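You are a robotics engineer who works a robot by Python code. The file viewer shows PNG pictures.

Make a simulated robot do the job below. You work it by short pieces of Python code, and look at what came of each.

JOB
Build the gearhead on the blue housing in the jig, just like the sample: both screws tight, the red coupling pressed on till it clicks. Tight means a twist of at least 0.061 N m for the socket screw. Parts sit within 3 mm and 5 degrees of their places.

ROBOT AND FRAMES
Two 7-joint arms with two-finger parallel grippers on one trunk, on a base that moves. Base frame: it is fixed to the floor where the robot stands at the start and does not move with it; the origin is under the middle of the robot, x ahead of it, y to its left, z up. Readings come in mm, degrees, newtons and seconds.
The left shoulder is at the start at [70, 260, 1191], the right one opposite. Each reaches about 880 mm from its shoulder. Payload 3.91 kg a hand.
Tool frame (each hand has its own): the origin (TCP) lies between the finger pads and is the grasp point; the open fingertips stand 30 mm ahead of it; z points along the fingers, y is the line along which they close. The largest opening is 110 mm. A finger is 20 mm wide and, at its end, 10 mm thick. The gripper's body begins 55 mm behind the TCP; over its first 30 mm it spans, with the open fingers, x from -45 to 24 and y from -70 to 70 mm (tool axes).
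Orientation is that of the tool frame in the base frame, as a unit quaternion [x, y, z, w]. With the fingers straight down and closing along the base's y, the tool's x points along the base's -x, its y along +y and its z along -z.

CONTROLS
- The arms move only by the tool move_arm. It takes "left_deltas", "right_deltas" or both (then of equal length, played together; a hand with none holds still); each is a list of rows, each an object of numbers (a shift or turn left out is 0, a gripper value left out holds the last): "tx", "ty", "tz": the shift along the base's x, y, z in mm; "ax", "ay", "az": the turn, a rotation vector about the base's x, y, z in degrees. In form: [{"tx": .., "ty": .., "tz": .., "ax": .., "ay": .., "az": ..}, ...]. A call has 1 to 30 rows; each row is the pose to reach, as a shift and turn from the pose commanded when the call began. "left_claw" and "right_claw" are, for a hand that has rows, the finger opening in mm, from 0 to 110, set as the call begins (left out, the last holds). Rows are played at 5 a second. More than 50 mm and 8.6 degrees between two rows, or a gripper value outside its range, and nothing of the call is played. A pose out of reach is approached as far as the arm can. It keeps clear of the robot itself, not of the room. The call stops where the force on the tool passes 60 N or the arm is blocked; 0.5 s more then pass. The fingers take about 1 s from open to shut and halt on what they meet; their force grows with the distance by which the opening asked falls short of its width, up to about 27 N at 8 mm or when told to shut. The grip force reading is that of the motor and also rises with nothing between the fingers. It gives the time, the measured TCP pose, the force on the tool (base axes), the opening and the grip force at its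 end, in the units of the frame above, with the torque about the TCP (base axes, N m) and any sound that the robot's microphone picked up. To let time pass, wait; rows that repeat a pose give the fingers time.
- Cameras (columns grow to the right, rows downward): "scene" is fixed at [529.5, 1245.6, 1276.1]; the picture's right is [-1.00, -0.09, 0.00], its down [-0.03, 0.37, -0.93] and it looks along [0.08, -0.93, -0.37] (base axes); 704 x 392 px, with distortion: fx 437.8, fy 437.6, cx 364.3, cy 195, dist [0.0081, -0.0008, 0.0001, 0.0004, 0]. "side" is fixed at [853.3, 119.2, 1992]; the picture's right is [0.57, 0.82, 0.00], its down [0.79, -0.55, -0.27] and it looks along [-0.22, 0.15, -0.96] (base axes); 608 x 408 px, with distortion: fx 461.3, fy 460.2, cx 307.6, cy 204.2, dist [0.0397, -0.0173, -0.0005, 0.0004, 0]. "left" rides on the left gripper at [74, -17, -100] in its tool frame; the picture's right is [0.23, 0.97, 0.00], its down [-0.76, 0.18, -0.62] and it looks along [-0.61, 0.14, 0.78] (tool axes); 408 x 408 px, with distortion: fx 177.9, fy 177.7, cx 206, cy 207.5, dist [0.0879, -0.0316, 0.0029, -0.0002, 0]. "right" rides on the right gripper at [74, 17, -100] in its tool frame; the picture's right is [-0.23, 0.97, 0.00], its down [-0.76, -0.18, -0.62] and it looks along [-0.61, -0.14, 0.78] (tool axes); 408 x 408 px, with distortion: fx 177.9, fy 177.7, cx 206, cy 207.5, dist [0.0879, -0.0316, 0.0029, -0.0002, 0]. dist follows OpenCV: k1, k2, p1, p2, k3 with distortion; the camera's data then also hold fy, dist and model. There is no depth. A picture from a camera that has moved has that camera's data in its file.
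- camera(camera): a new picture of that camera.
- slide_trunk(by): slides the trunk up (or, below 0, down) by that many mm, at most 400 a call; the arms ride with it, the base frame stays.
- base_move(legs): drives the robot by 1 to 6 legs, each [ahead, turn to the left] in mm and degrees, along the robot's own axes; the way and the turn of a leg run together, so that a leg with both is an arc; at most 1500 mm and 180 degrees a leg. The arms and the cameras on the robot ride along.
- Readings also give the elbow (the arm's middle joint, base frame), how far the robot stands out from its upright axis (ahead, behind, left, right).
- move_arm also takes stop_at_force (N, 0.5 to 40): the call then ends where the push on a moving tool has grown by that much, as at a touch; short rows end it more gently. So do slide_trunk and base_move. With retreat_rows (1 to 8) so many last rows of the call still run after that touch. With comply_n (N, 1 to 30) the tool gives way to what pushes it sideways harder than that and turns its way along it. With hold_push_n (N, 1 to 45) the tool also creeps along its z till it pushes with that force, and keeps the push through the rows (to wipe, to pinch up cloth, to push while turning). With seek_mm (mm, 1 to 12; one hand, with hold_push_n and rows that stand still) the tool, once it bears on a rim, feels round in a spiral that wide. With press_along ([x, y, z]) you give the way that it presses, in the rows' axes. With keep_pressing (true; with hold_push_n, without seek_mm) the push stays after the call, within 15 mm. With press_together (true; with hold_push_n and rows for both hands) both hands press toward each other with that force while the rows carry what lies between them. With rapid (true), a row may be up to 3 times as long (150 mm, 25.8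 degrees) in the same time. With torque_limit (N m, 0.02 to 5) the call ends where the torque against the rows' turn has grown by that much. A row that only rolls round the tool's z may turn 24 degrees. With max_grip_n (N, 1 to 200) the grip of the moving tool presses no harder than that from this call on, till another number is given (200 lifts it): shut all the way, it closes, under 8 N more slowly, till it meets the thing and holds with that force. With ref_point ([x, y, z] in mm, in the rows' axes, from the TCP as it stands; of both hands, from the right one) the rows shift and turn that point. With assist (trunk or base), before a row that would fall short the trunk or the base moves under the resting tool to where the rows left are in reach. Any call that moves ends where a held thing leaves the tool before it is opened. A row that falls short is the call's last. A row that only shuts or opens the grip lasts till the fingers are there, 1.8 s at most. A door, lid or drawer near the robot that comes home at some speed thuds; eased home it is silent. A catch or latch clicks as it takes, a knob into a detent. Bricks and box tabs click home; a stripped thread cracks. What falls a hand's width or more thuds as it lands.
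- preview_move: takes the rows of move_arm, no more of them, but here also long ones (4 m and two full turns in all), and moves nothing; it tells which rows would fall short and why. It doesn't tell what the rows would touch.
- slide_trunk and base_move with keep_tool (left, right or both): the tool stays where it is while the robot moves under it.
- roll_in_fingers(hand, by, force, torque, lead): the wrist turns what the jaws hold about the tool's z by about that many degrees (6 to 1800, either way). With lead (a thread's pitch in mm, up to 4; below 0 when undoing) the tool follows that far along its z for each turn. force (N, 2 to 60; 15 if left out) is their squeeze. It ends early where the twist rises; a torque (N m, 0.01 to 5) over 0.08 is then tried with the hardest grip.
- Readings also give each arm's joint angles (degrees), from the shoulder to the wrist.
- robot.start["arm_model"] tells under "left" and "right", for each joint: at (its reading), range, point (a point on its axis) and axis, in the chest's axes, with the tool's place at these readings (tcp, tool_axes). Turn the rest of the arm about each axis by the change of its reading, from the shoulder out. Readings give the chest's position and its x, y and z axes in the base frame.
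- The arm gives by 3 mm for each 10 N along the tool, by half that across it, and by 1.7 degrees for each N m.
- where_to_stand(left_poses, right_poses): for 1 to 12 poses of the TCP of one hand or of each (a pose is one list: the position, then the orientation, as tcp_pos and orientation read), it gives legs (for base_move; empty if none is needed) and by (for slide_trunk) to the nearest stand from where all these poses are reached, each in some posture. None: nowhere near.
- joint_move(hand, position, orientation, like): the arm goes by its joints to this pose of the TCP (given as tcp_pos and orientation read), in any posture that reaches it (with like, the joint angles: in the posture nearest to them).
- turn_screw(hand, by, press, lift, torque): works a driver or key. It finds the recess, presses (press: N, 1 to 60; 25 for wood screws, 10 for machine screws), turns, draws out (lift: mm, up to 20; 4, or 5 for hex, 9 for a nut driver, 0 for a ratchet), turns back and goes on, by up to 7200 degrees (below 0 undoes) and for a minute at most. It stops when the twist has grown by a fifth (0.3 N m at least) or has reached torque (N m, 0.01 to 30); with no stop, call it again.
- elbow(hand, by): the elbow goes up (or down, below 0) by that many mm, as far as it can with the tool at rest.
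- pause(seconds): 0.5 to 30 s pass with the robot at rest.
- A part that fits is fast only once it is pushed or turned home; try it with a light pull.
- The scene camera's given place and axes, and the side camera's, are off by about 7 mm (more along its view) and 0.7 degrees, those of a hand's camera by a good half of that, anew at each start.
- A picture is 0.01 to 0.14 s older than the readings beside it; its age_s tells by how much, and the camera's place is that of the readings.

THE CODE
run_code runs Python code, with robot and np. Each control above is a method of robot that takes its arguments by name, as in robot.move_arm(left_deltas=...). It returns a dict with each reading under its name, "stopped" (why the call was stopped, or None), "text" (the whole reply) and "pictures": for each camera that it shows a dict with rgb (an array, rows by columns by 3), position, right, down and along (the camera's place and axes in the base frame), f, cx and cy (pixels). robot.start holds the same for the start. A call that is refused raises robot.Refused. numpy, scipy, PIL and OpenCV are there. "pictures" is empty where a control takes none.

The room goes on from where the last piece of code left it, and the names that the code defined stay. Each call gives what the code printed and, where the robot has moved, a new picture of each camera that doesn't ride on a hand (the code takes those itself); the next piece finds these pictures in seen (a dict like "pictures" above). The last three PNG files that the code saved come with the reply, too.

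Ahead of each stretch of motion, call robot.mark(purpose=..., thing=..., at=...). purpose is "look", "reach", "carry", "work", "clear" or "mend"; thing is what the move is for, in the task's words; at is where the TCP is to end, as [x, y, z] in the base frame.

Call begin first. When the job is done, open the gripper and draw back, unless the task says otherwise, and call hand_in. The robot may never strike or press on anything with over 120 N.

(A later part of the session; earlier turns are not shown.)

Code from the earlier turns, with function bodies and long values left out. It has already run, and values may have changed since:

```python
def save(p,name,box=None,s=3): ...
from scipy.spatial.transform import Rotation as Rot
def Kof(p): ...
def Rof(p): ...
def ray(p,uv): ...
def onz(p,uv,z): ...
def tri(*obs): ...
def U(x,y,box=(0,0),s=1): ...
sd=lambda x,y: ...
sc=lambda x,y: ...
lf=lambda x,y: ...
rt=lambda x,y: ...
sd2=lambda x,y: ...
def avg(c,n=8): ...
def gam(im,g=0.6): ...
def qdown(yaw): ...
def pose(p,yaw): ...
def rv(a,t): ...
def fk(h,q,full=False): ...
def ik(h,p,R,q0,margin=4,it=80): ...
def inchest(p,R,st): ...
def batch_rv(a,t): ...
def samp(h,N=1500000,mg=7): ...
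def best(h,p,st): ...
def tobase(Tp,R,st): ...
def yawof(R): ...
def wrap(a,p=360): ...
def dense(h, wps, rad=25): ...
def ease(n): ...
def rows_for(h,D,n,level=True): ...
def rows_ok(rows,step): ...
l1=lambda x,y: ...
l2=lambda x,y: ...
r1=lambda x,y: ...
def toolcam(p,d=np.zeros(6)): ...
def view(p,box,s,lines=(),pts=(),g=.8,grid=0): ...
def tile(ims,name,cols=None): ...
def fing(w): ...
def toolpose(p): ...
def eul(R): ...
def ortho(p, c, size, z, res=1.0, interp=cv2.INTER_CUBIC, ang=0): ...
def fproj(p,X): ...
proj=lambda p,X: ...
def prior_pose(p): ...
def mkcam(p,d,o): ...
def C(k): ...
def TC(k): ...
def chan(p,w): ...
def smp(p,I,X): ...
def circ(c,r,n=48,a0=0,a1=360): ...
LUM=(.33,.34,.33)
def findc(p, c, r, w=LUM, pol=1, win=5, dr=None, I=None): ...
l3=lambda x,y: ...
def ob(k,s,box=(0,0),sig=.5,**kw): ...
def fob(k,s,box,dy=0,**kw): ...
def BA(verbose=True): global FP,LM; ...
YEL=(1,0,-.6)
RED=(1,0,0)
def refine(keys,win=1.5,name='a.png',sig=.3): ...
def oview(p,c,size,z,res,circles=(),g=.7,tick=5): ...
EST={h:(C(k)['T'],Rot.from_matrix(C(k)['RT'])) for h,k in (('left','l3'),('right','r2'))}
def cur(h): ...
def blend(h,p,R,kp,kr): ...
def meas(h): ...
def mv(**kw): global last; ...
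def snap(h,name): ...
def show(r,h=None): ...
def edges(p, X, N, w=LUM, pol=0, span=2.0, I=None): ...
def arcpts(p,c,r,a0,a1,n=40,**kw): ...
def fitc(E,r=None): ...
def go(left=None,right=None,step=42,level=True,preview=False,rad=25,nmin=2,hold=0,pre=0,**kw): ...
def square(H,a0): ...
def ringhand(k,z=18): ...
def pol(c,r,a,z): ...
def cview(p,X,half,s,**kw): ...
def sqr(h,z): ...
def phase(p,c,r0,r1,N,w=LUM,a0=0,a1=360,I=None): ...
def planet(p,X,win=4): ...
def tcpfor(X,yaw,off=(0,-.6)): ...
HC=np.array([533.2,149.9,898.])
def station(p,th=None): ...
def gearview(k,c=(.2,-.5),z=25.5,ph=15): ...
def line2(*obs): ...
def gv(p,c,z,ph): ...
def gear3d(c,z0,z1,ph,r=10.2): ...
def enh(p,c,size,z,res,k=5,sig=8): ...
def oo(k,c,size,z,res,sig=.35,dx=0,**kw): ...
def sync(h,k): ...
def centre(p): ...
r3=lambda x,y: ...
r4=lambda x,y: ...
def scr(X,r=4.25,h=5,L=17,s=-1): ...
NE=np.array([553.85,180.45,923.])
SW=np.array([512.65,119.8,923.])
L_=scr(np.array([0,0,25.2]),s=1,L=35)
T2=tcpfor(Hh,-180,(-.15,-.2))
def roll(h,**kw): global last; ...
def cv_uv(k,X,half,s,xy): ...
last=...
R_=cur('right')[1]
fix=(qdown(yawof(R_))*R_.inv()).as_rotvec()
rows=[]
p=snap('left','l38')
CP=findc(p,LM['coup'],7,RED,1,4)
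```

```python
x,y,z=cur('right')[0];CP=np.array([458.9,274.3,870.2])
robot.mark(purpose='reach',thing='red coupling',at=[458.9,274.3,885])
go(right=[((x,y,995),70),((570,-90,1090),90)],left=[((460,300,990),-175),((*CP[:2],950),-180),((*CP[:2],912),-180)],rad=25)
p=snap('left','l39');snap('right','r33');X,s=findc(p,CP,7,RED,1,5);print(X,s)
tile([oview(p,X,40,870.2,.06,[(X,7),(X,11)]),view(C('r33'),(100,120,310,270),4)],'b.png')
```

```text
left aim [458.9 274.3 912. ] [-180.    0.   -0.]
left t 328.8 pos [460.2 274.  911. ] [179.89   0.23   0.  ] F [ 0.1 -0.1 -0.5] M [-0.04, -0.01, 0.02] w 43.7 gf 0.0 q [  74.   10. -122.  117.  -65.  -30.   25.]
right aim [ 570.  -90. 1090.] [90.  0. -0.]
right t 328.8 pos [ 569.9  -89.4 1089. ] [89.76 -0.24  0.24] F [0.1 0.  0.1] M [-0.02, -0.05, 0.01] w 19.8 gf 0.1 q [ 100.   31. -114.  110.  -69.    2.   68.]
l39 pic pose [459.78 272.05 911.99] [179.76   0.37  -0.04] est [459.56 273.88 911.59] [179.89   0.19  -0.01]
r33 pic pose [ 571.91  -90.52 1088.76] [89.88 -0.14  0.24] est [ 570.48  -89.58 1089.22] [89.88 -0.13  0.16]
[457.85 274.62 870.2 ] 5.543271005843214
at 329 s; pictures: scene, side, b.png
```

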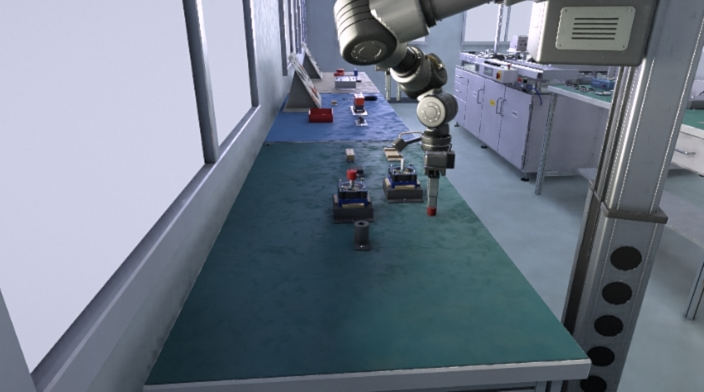

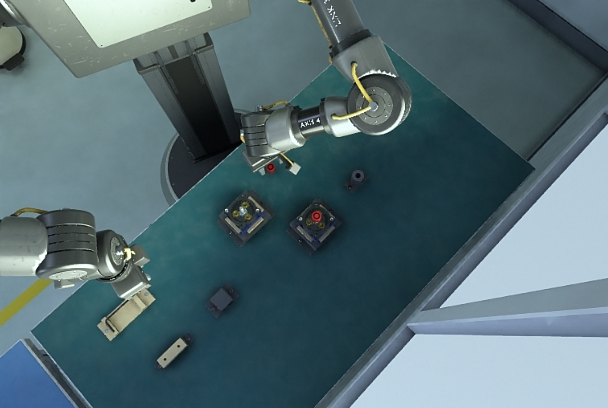

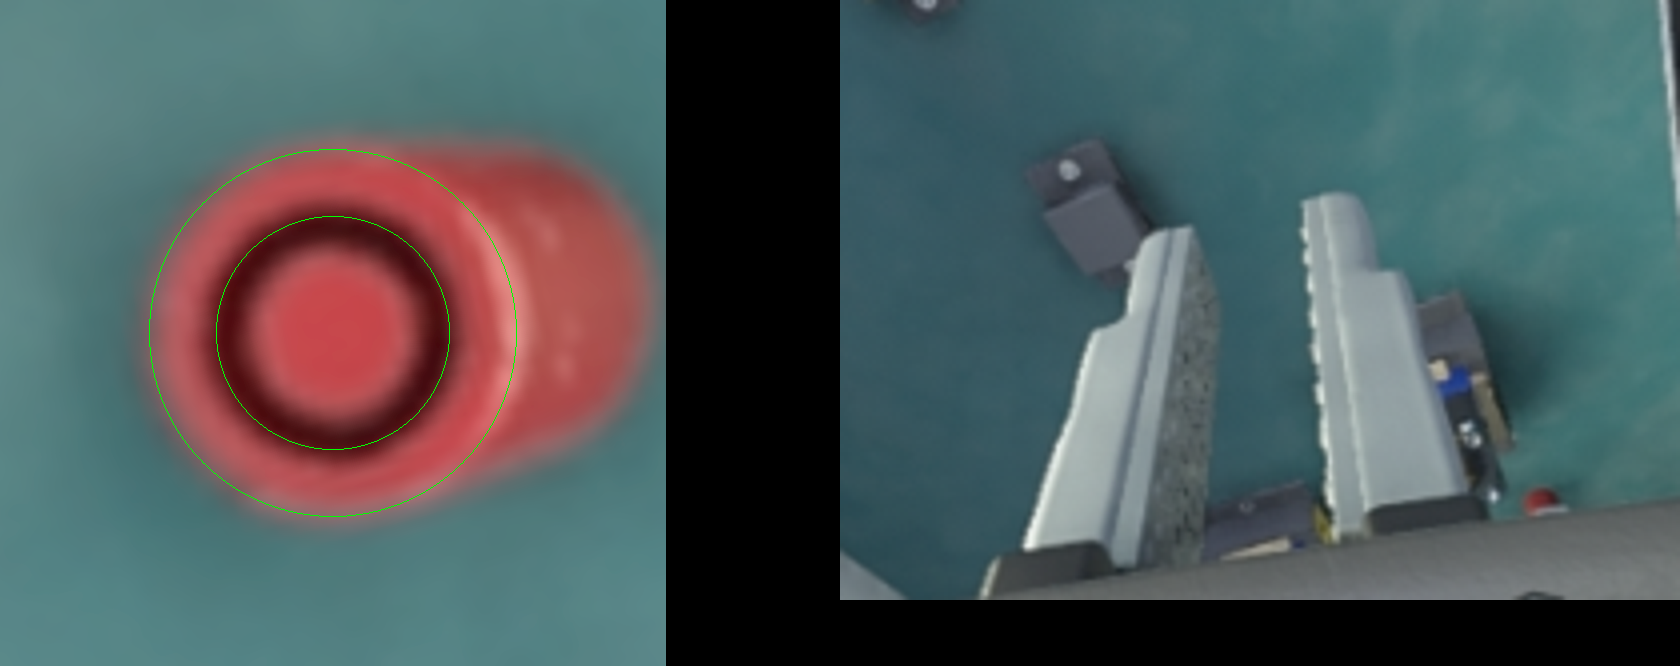

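```python
T_=tcpfor(X,180,(0,-.5))+[.3,0]
go(left=[((*T_,884.5),180)],step=12)
mv(left_deltas=[{'tz':0.}]*2,left_claw=0,max_grip_n=200)
p=snap('left','l40');zc=p['T'][2]-870.2;c,s=findc(TC('l40'),(0,-.5,zc),7.8,RED,1,3);print(c,s)
assert 21<last['left_grip_width']<25
T2=tcpfor(HC,180,c[:2])
robot.mark(purpose='carry',thing='red coupling',at=[float(T2[0]),float(T2[1]),984])
go(left=[((*T_,950),180),((490,222,1003),180),((*T2,1002),180),((*T2,989),180)],rad=22,step=34,hold=1)
p=snap('left','l41');c2,s=findc(TC('l41'),(0,-.5,zc),7.8,RED,1,3);print(c2,s)
tile([view(p,(120,100,290,250),5.5,[sqr(33.3,898)]),oview(p,HC,100,927,.12,[(NE,4.25),(SW,4.25)],.55)],'a.png')
```

```text
left aim [458.15 274.12 884.5 ] [-180.    0.   -0.]
left t 329.9 pos [458.7 274.3 886. ] [179.89   0.23   0.  ] F [-0.3  0.   0.3] M [0.01, 0.01, -0.03] w 43.7 gf 0.1 q [  71.   10. -124.  113.  -61.  -31.   21.]
left aim [458.26 274.16 884.8 ] [179.97   0.07   0.  ]
left t 330.8 pos [458.3 273.9 885.9] [179.89  -0.11  -0.  ] F [ 0.4 -0.5  0.5] M [-0.01, 0.02, 0.0] w 20.8 gf 27.2 q [  71.   10. -124.  113.  -62.  -32.   21.]
   >> left_mean force: [0.06, -0.13, 0.45]
   >> right_mean force: [0.02, 0.2, -0.06]
l40 pic pose [457.81 272.94 885.21] [179.74  -0.16  -0.05] est [458.07 274.12 885.02] [179.88  -0.04  -0.02]
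[ 0.71 -0.6  14.82] 5.736006452558446
Traceback (most recent call last):
  File "code77", line 6, in <module>
    assert 21<last['left_grip_width']<25
           ^^^^^^^^^^^^^^^^^^^^^^^^^^^^^
AssertionError
at 331 s; pictures: scene, side
```

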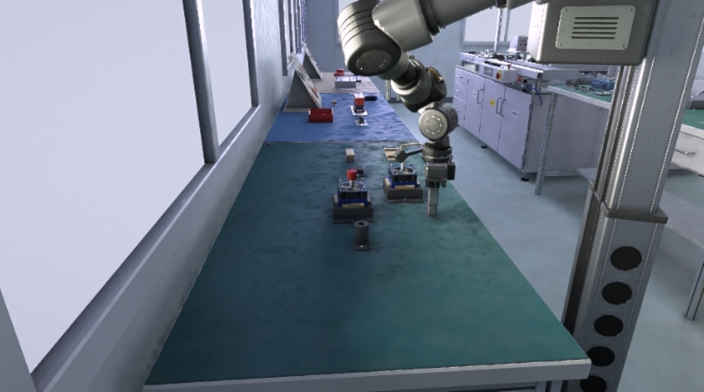

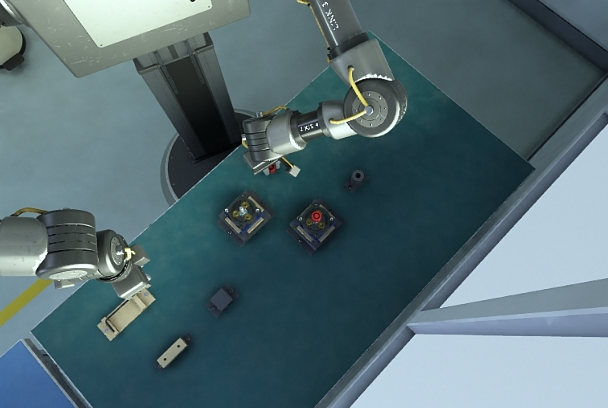

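```python
zc=15.3;c,s=findc(TC('l40'),(0,-.5,zc),7.8,RED,1,3);print(c)
T2=tcpfor(HC,180,c[:2])
robot.mark(purpose='carry',thing='red coupling',at=[float(T2[0]),float(T2[1]),984])
go(left=[((*T_,950),180),((490,222,1003),180),((*T2,1002),180),((*T2,990),180)],rad=22,step=34,hold=1)
p=snap('left','l41');c2,s=findc(TC('l41'),(0,-.5,zc),7.8,RED,1,3);print(c2,s)
tile([view(p,(120,100,290,250),5.5,[sqr(33.3,898)]),oview(p,HC,100,927,.12,[(NE,4.25),(SW,4.25)],.55)],'a.png')
```

```text
[ 0.4  -0.54 15.3 ]
left aim [532.8  149.36 990.  ] [180.   0.  -0.]
left t 333.2 pos [532.6 148.5 992. ] [-179.66   -0.12   -0.34] F [ 0.5 -0.4 -1.2] M [0.0, -0.01, 0.01] w 20.8 gf 27.0 q [  85.   -2. -113.  100.  -68.   -9.   22.]
l41 pic pose [532.61 149.29 989.9 ] [-179.68   -0.07   -0.28] est [532.61 149.4  990.61] [-179.78   -0.06   -0.2 ]
[ 0.45 -0.55 15.3 ] 5.614233944976104
at 333 s; pictures: scene, side, a.png
```

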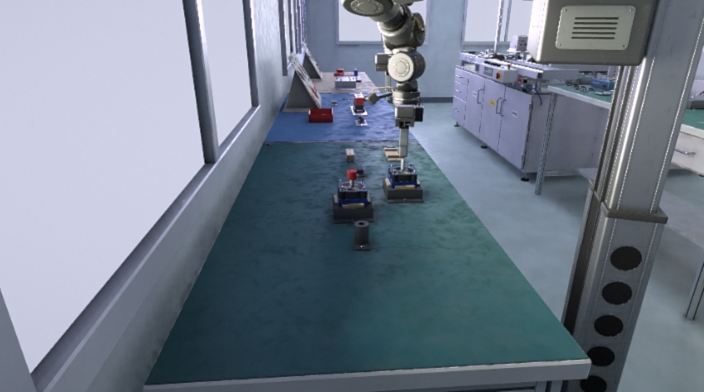

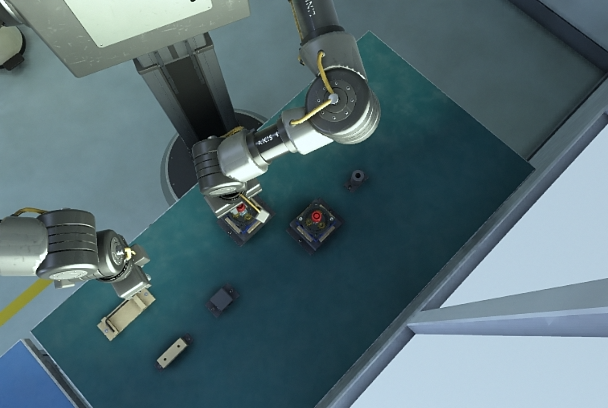

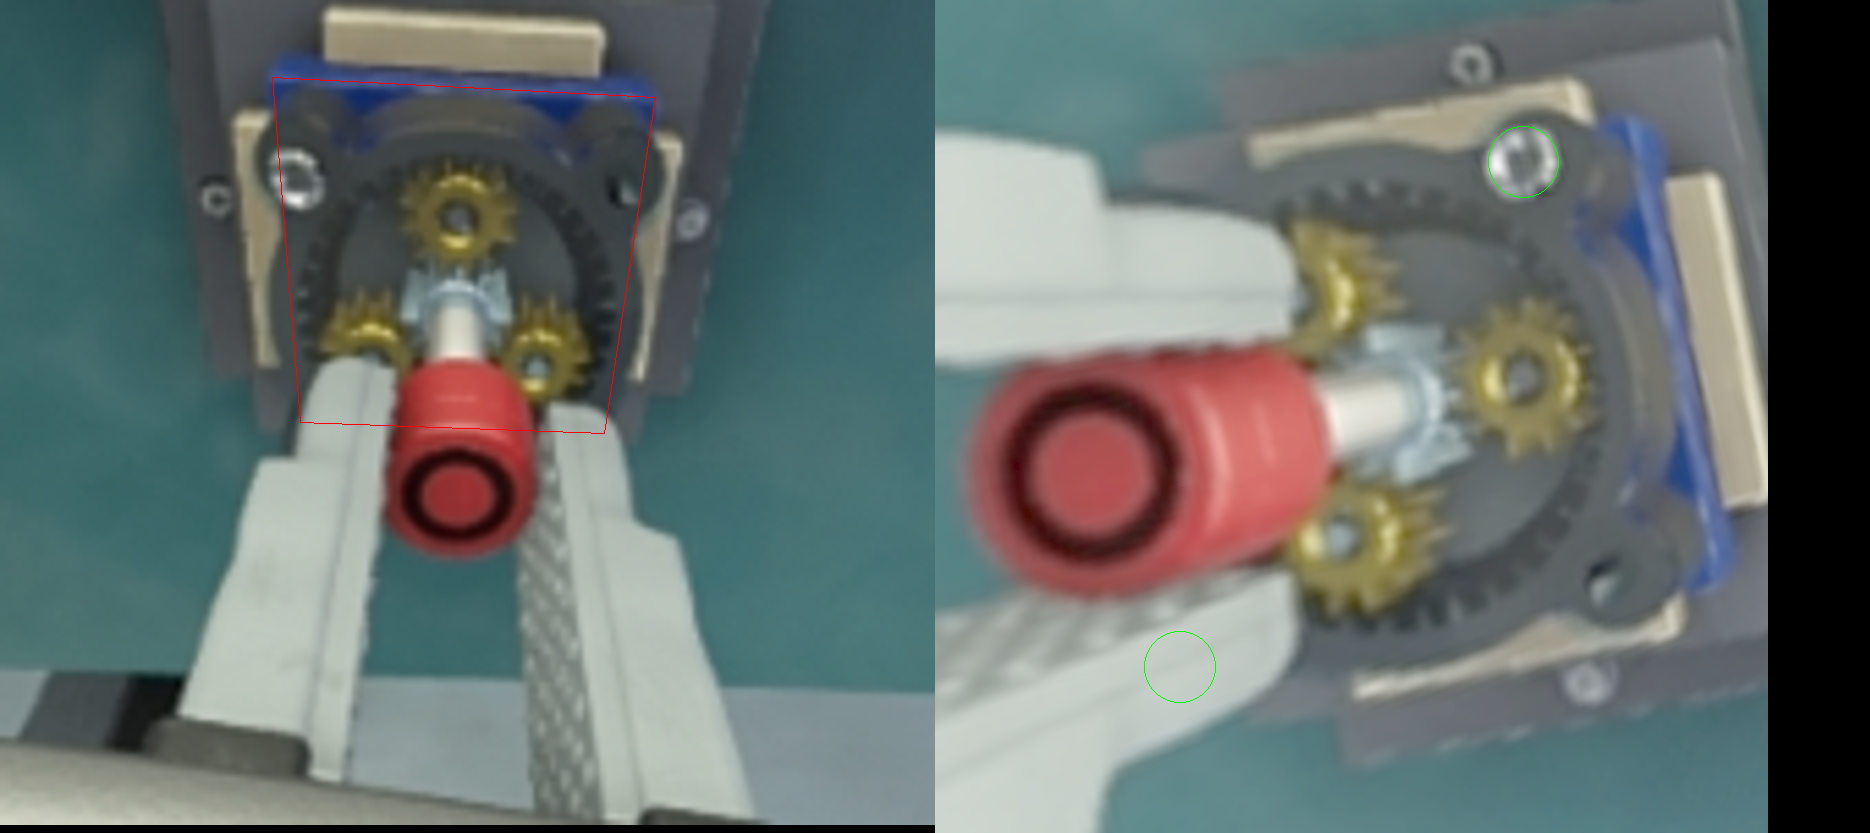

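```python
def shift(p):
    a=findc(p,pol(HC,18,12.2,916),7,YEL,-1,2.5)[0]-pol(HC,18,12.2,916);b=findc(p,np.r_[NE[:2],927],4.3,LUM,-1,2.5)[0]-np.r_[NE[:2],927];print('shift',a,b);return (a+b)[:2]/2
s0=shift(p)
go(left=[((532.2,149.8,985.5),180)],step=3)
p=snap('left','l42');s1=shift(p)
T2=tcpfor(HC[:2]+s1,180,c[:2]);print(T2)
assert np.linalg.norm(T2-cur('left')[0][:2])<2
go(left=[((*T2,984.8),180),((*T2,971),180)],step=2.5,rad=.4,stop_at_force=5)
p=snap('left','l43');shift(p);print(findc(TC('l43'),(0,-.5,zc),7.8,RED,1,4))
tile([view(p,(120,100,290,250),5.5)],'a.png')
```

```text
shift [-0.44 -0.22  0.  ] [-0.16 -0.06  0.  ]
left aim [532.2 149.8 985.5] [180.   0.  -0.]
left t 333.9 pos [532.8 147.8 986.7] [179.77   0.11   0.34] F [-0.2 -0.8  0.3] M [-0.03, 0.0, 0.0] w 20.8 gf 26.5 q [  85.   -2. -114.  100.  -68.   -9.   22.]
l42 pic pose [532.99 148.57 986.48] [179.66  -0.05   0.19] est [532.46 149.51 985.9 ] [179.85   0.01   0.13]
shift [0.21 0.17 0.  ] [0.48 0.07 0.  ]
[533.15 149.47]
left aim [533.15 149.47 971.  ] [-180.    0.   -0.]
left t 336.0 pos [533.7 149.  977.1] [179.77   0.23   0.34] F [ 0.1 -0.6 -0.3] M [0.02, -0.01, -0.04] w 20.8 gf 26.7 q [  84.   -2. -114.   98.  -67.   -9.   21.]
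   >> stopped in row 8 (left hand): the force on the tool changed by as much as was asked; the commanded pose now lies on the row's line, as far along as the tool got
STOPPED stopped in row 8 (left hand): the force on the tool changed by as much as was asked; the commanded pose now lies on the row's line, as far along as the tool got
l43 pic pose [532.46 148.37 975.6 ] [179.8   -0.01   0.29] est [533.27 149.17 976.59] [179.78   0.16   0.33]
shift [ 0.46 -0.63  0.  ] [ 0.66 -0.62  0.  ]
(array([ 0.44, -0.55, 15.3 ]), np.float64(5.404985353362174))
at 336 s; pictures: scene, side, a.png
```

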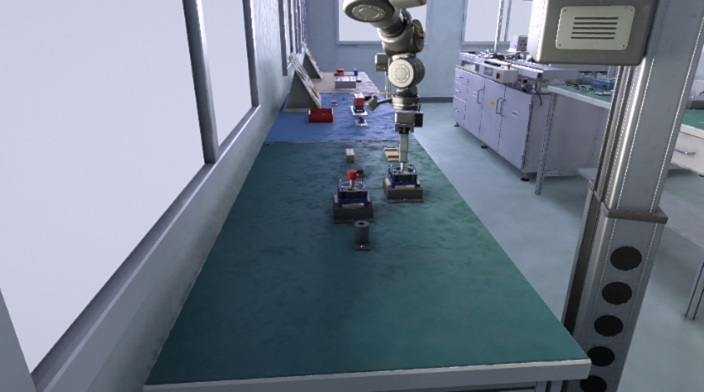

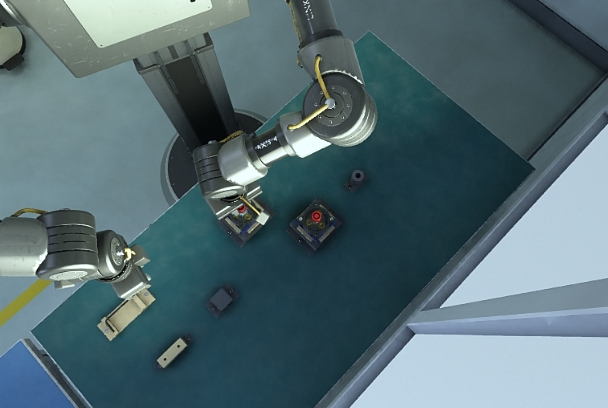

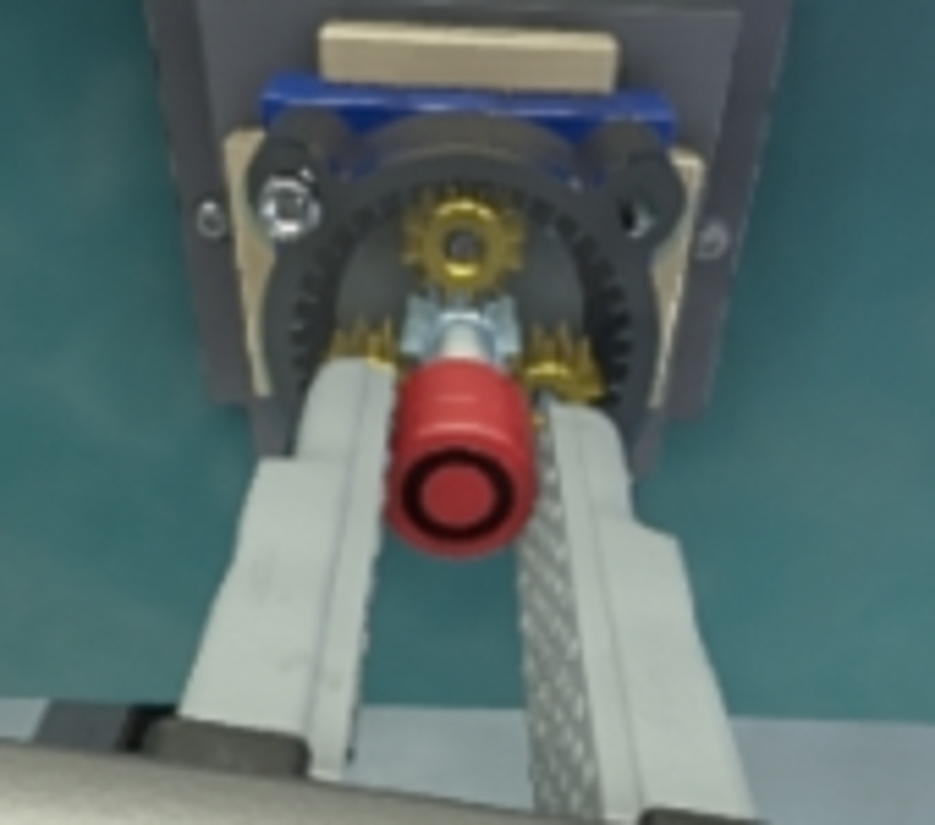

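```python
robot.mark(purpose='work',thing='red coupling',at=[533.2,149.3,972])
mv(left_deltas=[{'tz':-float(a)} for a in (1.5,3,4.5,6,7.5,9,10.5,12)],stop_at_force=32)
EST['left']=meas('left')
p=snap('left','l44');shift(p);print(findc(TC('l44'),(-1,-.5,zc),7.8,RED,1,6))
tile([view(p,(120,100,290,250),5.5)],'a.png')
```

```text
left aim [533.27 149.17 964.59] [179.78   0.16   0.33]
left t 337.8 pos [534.1 148.8 971.2] [179.77  -0.     0.34] F [-1.2  2.4 15.6] M [0.08, 0.02, -0.02] w 20.8 gf 27.4 q [  83.   -3. -115.   97.  -67.  -10.   20.]
   >> heard: snap
l44 pic pose [532.21 148.59 971.68] [179.82  -0.04   0.26] est [533.47 149.1  971.28] [179.79  -0.01   0.32]
shift [ 0.81 -0.47  0.  ] [ 0.91 -0.64  0.  ]
(array([ 0.44, -0.56, 15.3 ]), np.float64(5.383442808363083))
at 338 s; pictures: scene, side, a.png
```

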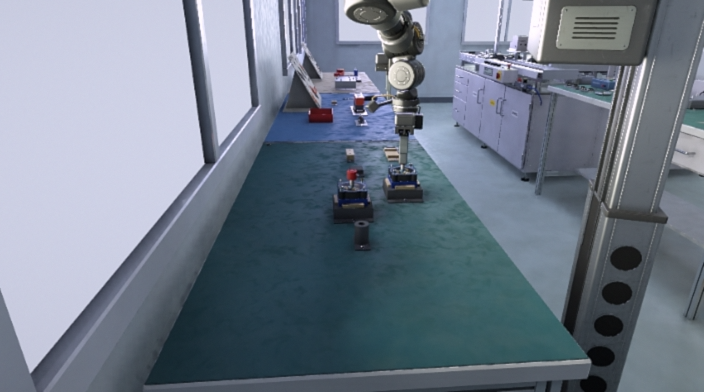

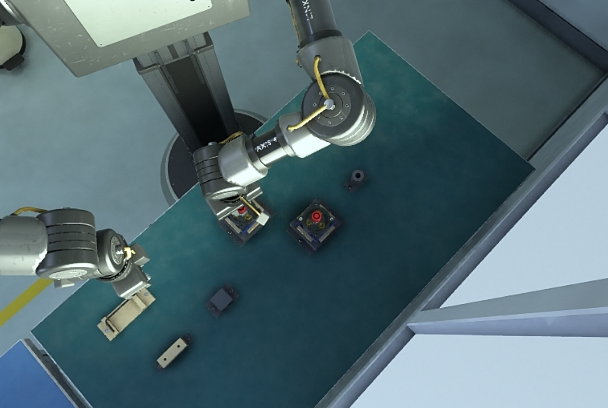

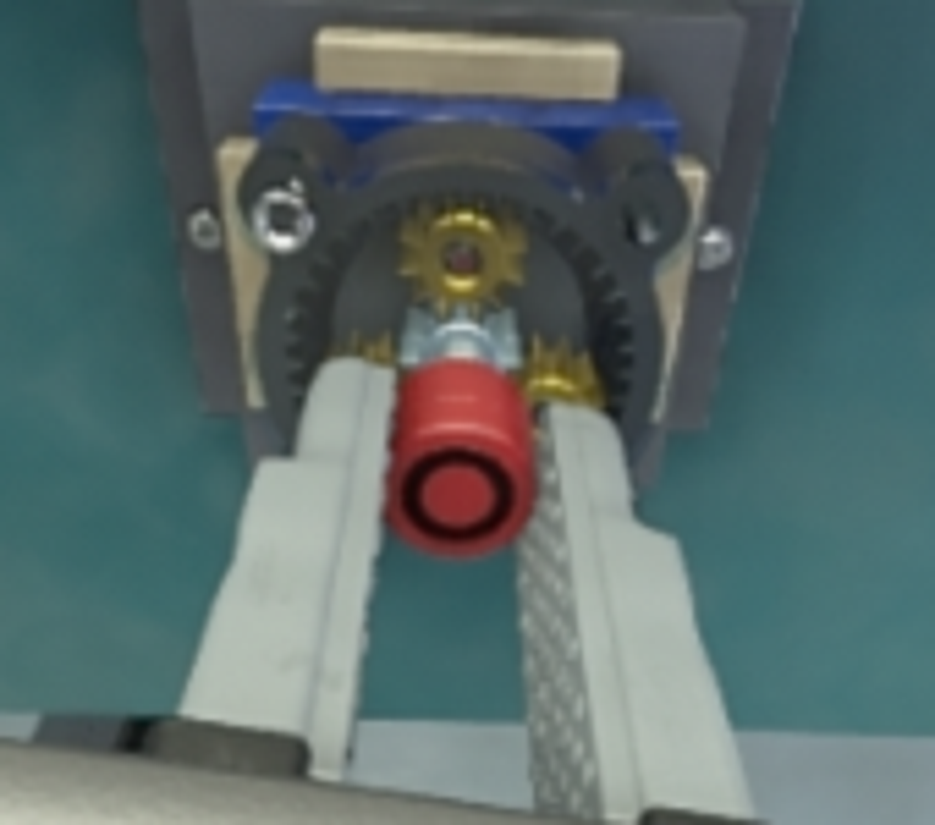

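```python
mv(left_deltas=[{'tz':a,'ty':.2} for a in (3,6,8,9.3,9.3,9.3)])
EST['left']=meas('left')
p=snap('left','l45');shift(p)
tile([view(TC(k),(165,130,245,210),9) for k in ('l44','l45')],'a.png')
```

```text
left aim [533.47 149.3  980.58] [179.79  -0.01   0.32]
left t 339.1 pos [533.4 148.9 972.2] [179.77   0.23   0.34] F [-0.6 -0.5 -5. ] M [-0.02, 0.02, 0.02] w 20.8 gf 26.5 q [  83.   -2. -115.   98.  -67.  -10.   20.]
   >> left_mean force: [-0.48, -0.57, -4.89]
   >> right_mean force: [-0.49, -0.6, 0.61]
l45 pic pose [532.94 149.15 973.5 ] [179.75   0.05   0.24] est [533.2  149.33 972.53] [179.76   0.18   0.31]
shift [ 0.62 -0.82  0.  ] [ 0.88 -0.78  0.  ]
at 339 s; pictures: scene, side, a.png
```

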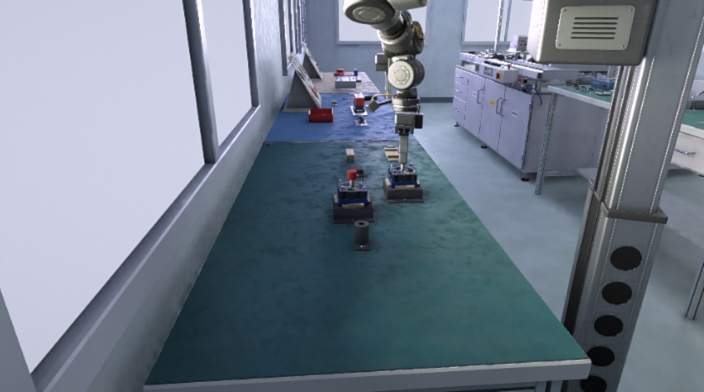

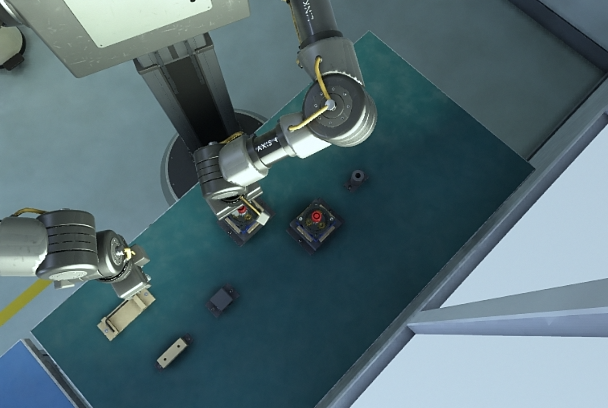

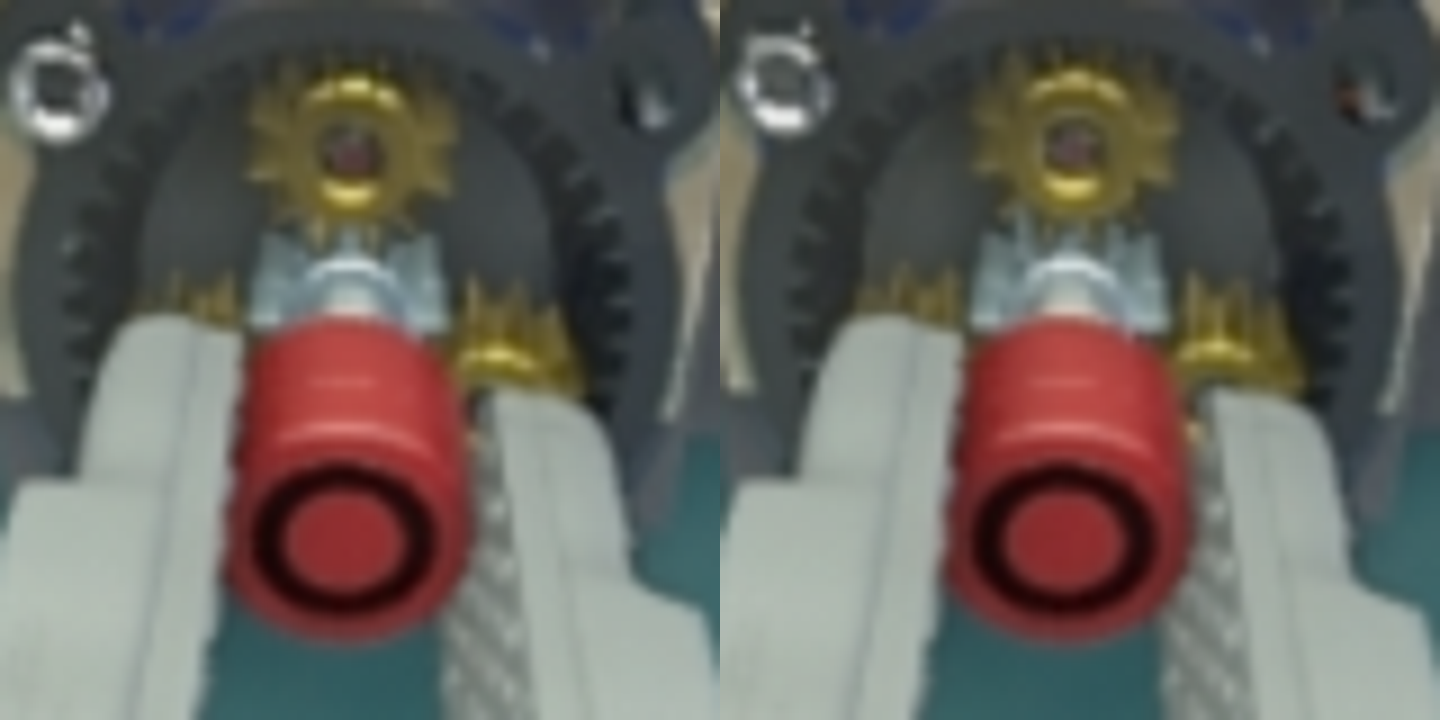

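```python
robot.mark(purpose='clear',thing='red coupling',at=[500,330,1100])
mv(left_deltas=[{'tz':-2.5}])
EST['left']=meas('left');x,y,z=cur('left')[0]
go(left=[((x,y,1010),180),((x-1,y+6,1025),180)],pre=2,left_claw=100,step=30,rad=6)
p=snap('left','l46')
x2,y2,z2=cur('right')[0]
go(left=[((520,230,1080),-175),((500,330,1100),-170)],right=[((x2,y2-5,z2+5),None)],right_claw=100,rad=40)
q=snap('left','l47');s4=avg('scene',4);s5=avg('side',4)
a=findc(p,np.r_[HC[:2],956.5],7.8,RED,1,4)[0];b=findc(q,np.r_[HC[:2],956.5],7.5,RED,1,5)[0];print(a,b,tri((p,proj(p,a)[0]),(q,proj(q,b)[0])))
tile([oview(p,HC,110,918,.12),oview(C('l6'),(649.4,285),110,918,.12)],'a.png')
tile([view(s4,(320,140,440,250),7),view(s5,(90,150,390,380),3.3)],'b.png')
```

```text
left aim [533.2  149.33 970.03] [179.76   0.18   0.31]
left t 339.6 pos [533.3 148.9 972.6] [179.77   0.11   0.34] F [-1.3  0.3 -0.4] M [0.02, 0.0, -0.02] w 20.8 gf 27.0 q [  83.   -3. -115.   98.  -67.  -10.   20.]
left aim [ 532.3  154.9 1025. ] [-180.    0.   -0.]
left t 341.7 pos [ 530.3  155.2 1024.3] [-179.66   -0.     -0.23] F [ 0.8 -0.1 -0.3] M [0.02, -0.02, 0.02] w 100.3 gf 0.0 q [  88.   -0. -110.  105.  -71.   -7.   26.]
l46 pic pose [ 530.88  155.18 1024.52] [-179.8    -0.13   -0.26] est [ 531.53  155.39 1024.7 ] [-179.87   -0.04   -0.13]
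left aim [ 500.  330. 1100.] [-170.    0.   -0.]
left t 343.6 pos [ 499.8  331.3 1099.4] [-169.9    -0.36   -0.2 ] F [-0.3  0.4 -0.5] M [0.01, 0.0, -0.03] w 100.3 gf 0.2 q [ 100.   23. -113.  142.  -71.   -8.   46.]
right aim [ 570.48  -94.58 1094.22] [89.88  0.   -0.  ]
right t 343.6 pos [ 571.9  -94.7 1094.1] [89.84 -0.16  0.49] F [ 0.4 -0.1  0.5] M [0.02, 0.04, 0.02] w 100.0 gf 0.0 q [ 100.   31. -114.  110.  -69.    2.   67.]
l47 pic pose [ 500.27  329.92 1099.36] [-169.97   -0.33   -0.32] est [ 499.95  330.79 1099.54] [-169.96   -0.23   -0.17]
noise 0.6019609821024391
noise 0.6022696718424089
[534.19 149.3  956.5 ] [533.17 150.07 956.5 ] (array([533.23, 148.98, 955.  ]), array([0.31, 0.31]))
at 344 s; pictures: scene, side, a.png, b.png
```

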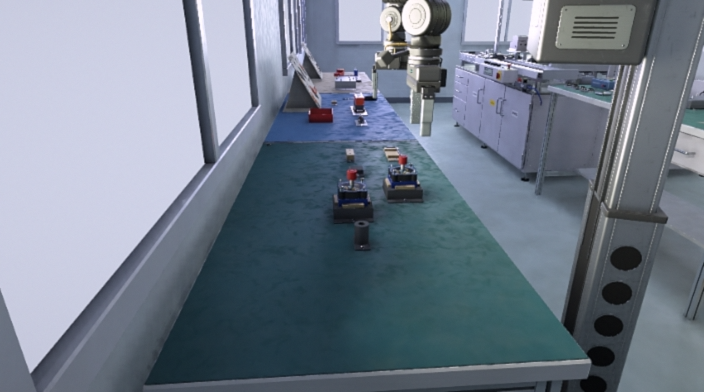

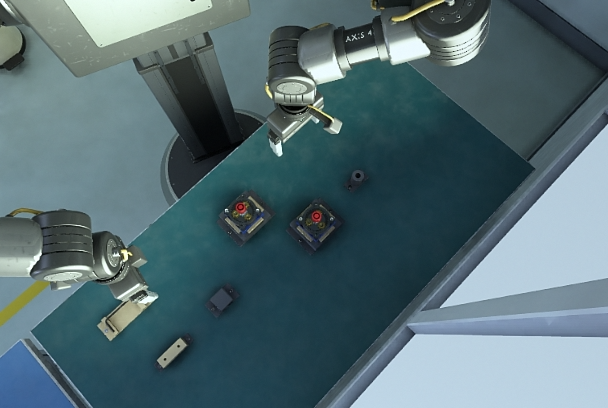

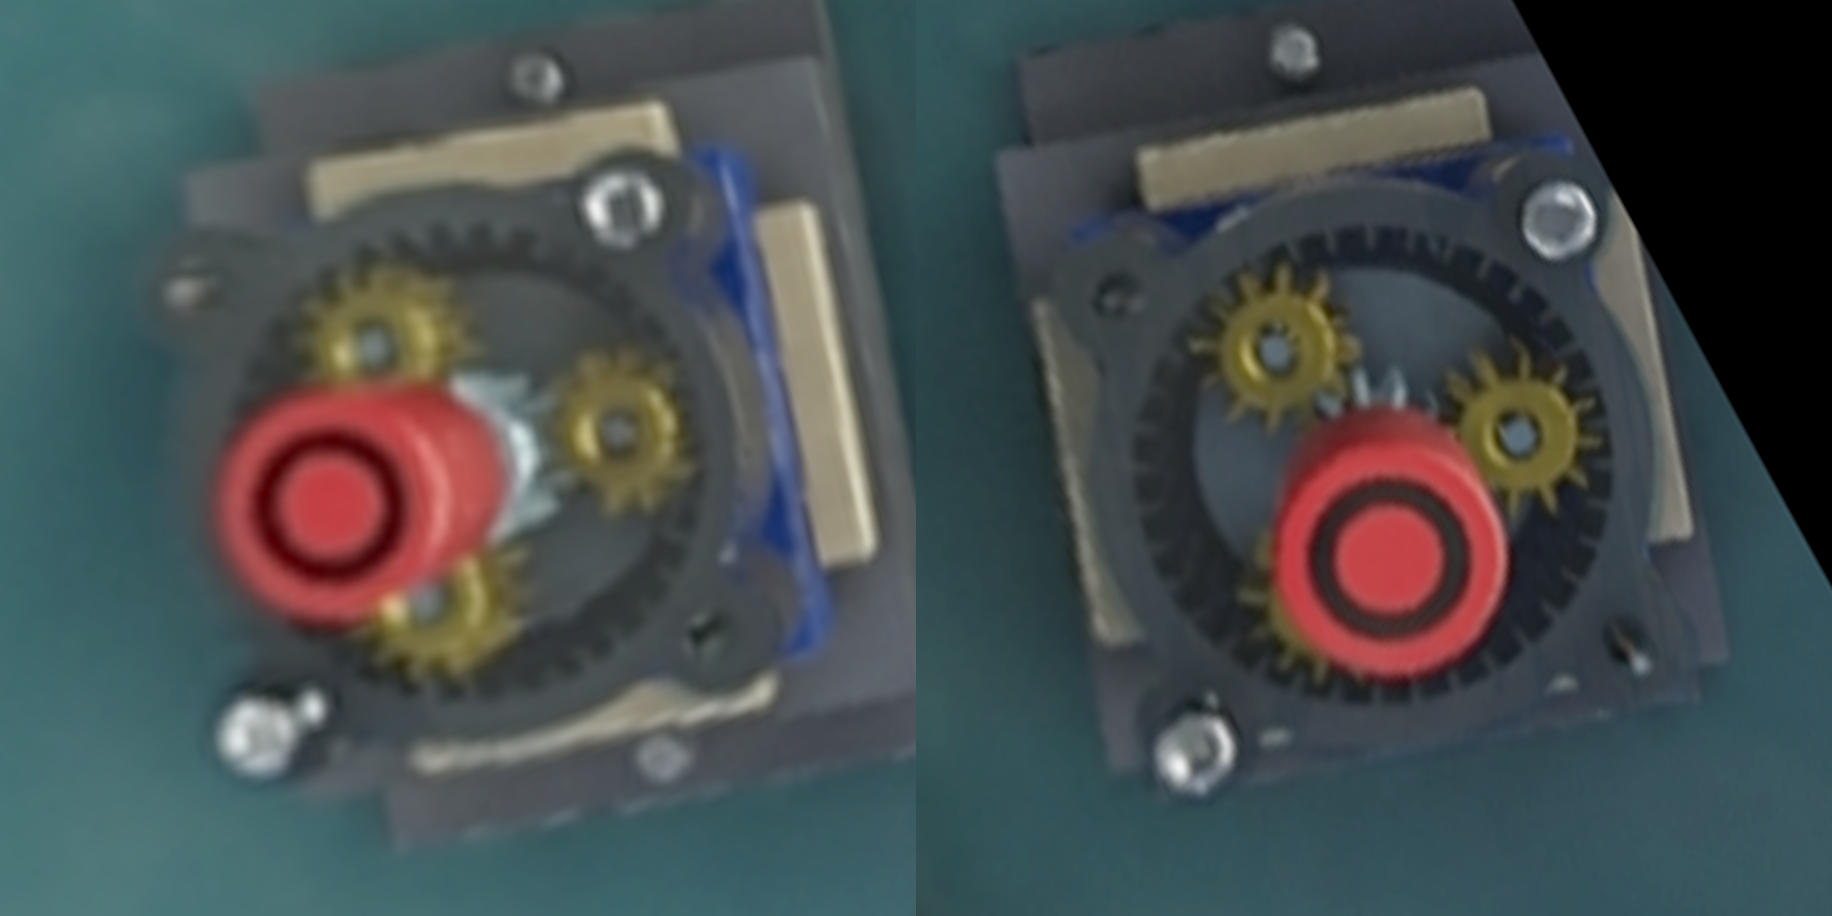

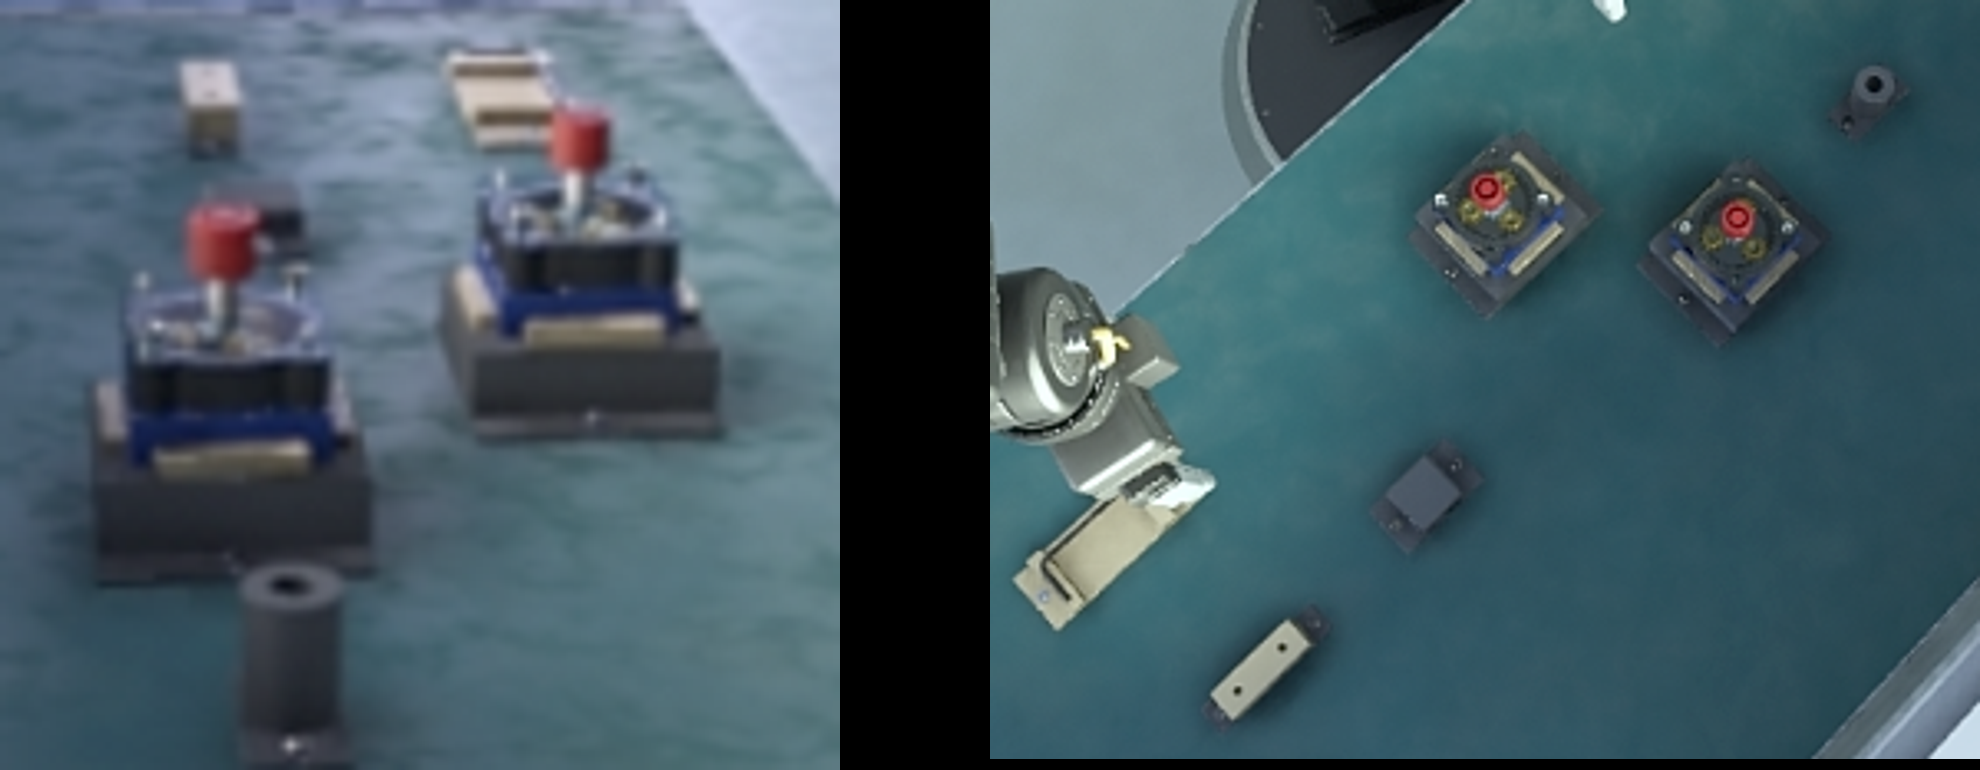

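Request:
hand_in()

```text
Handed in.
```

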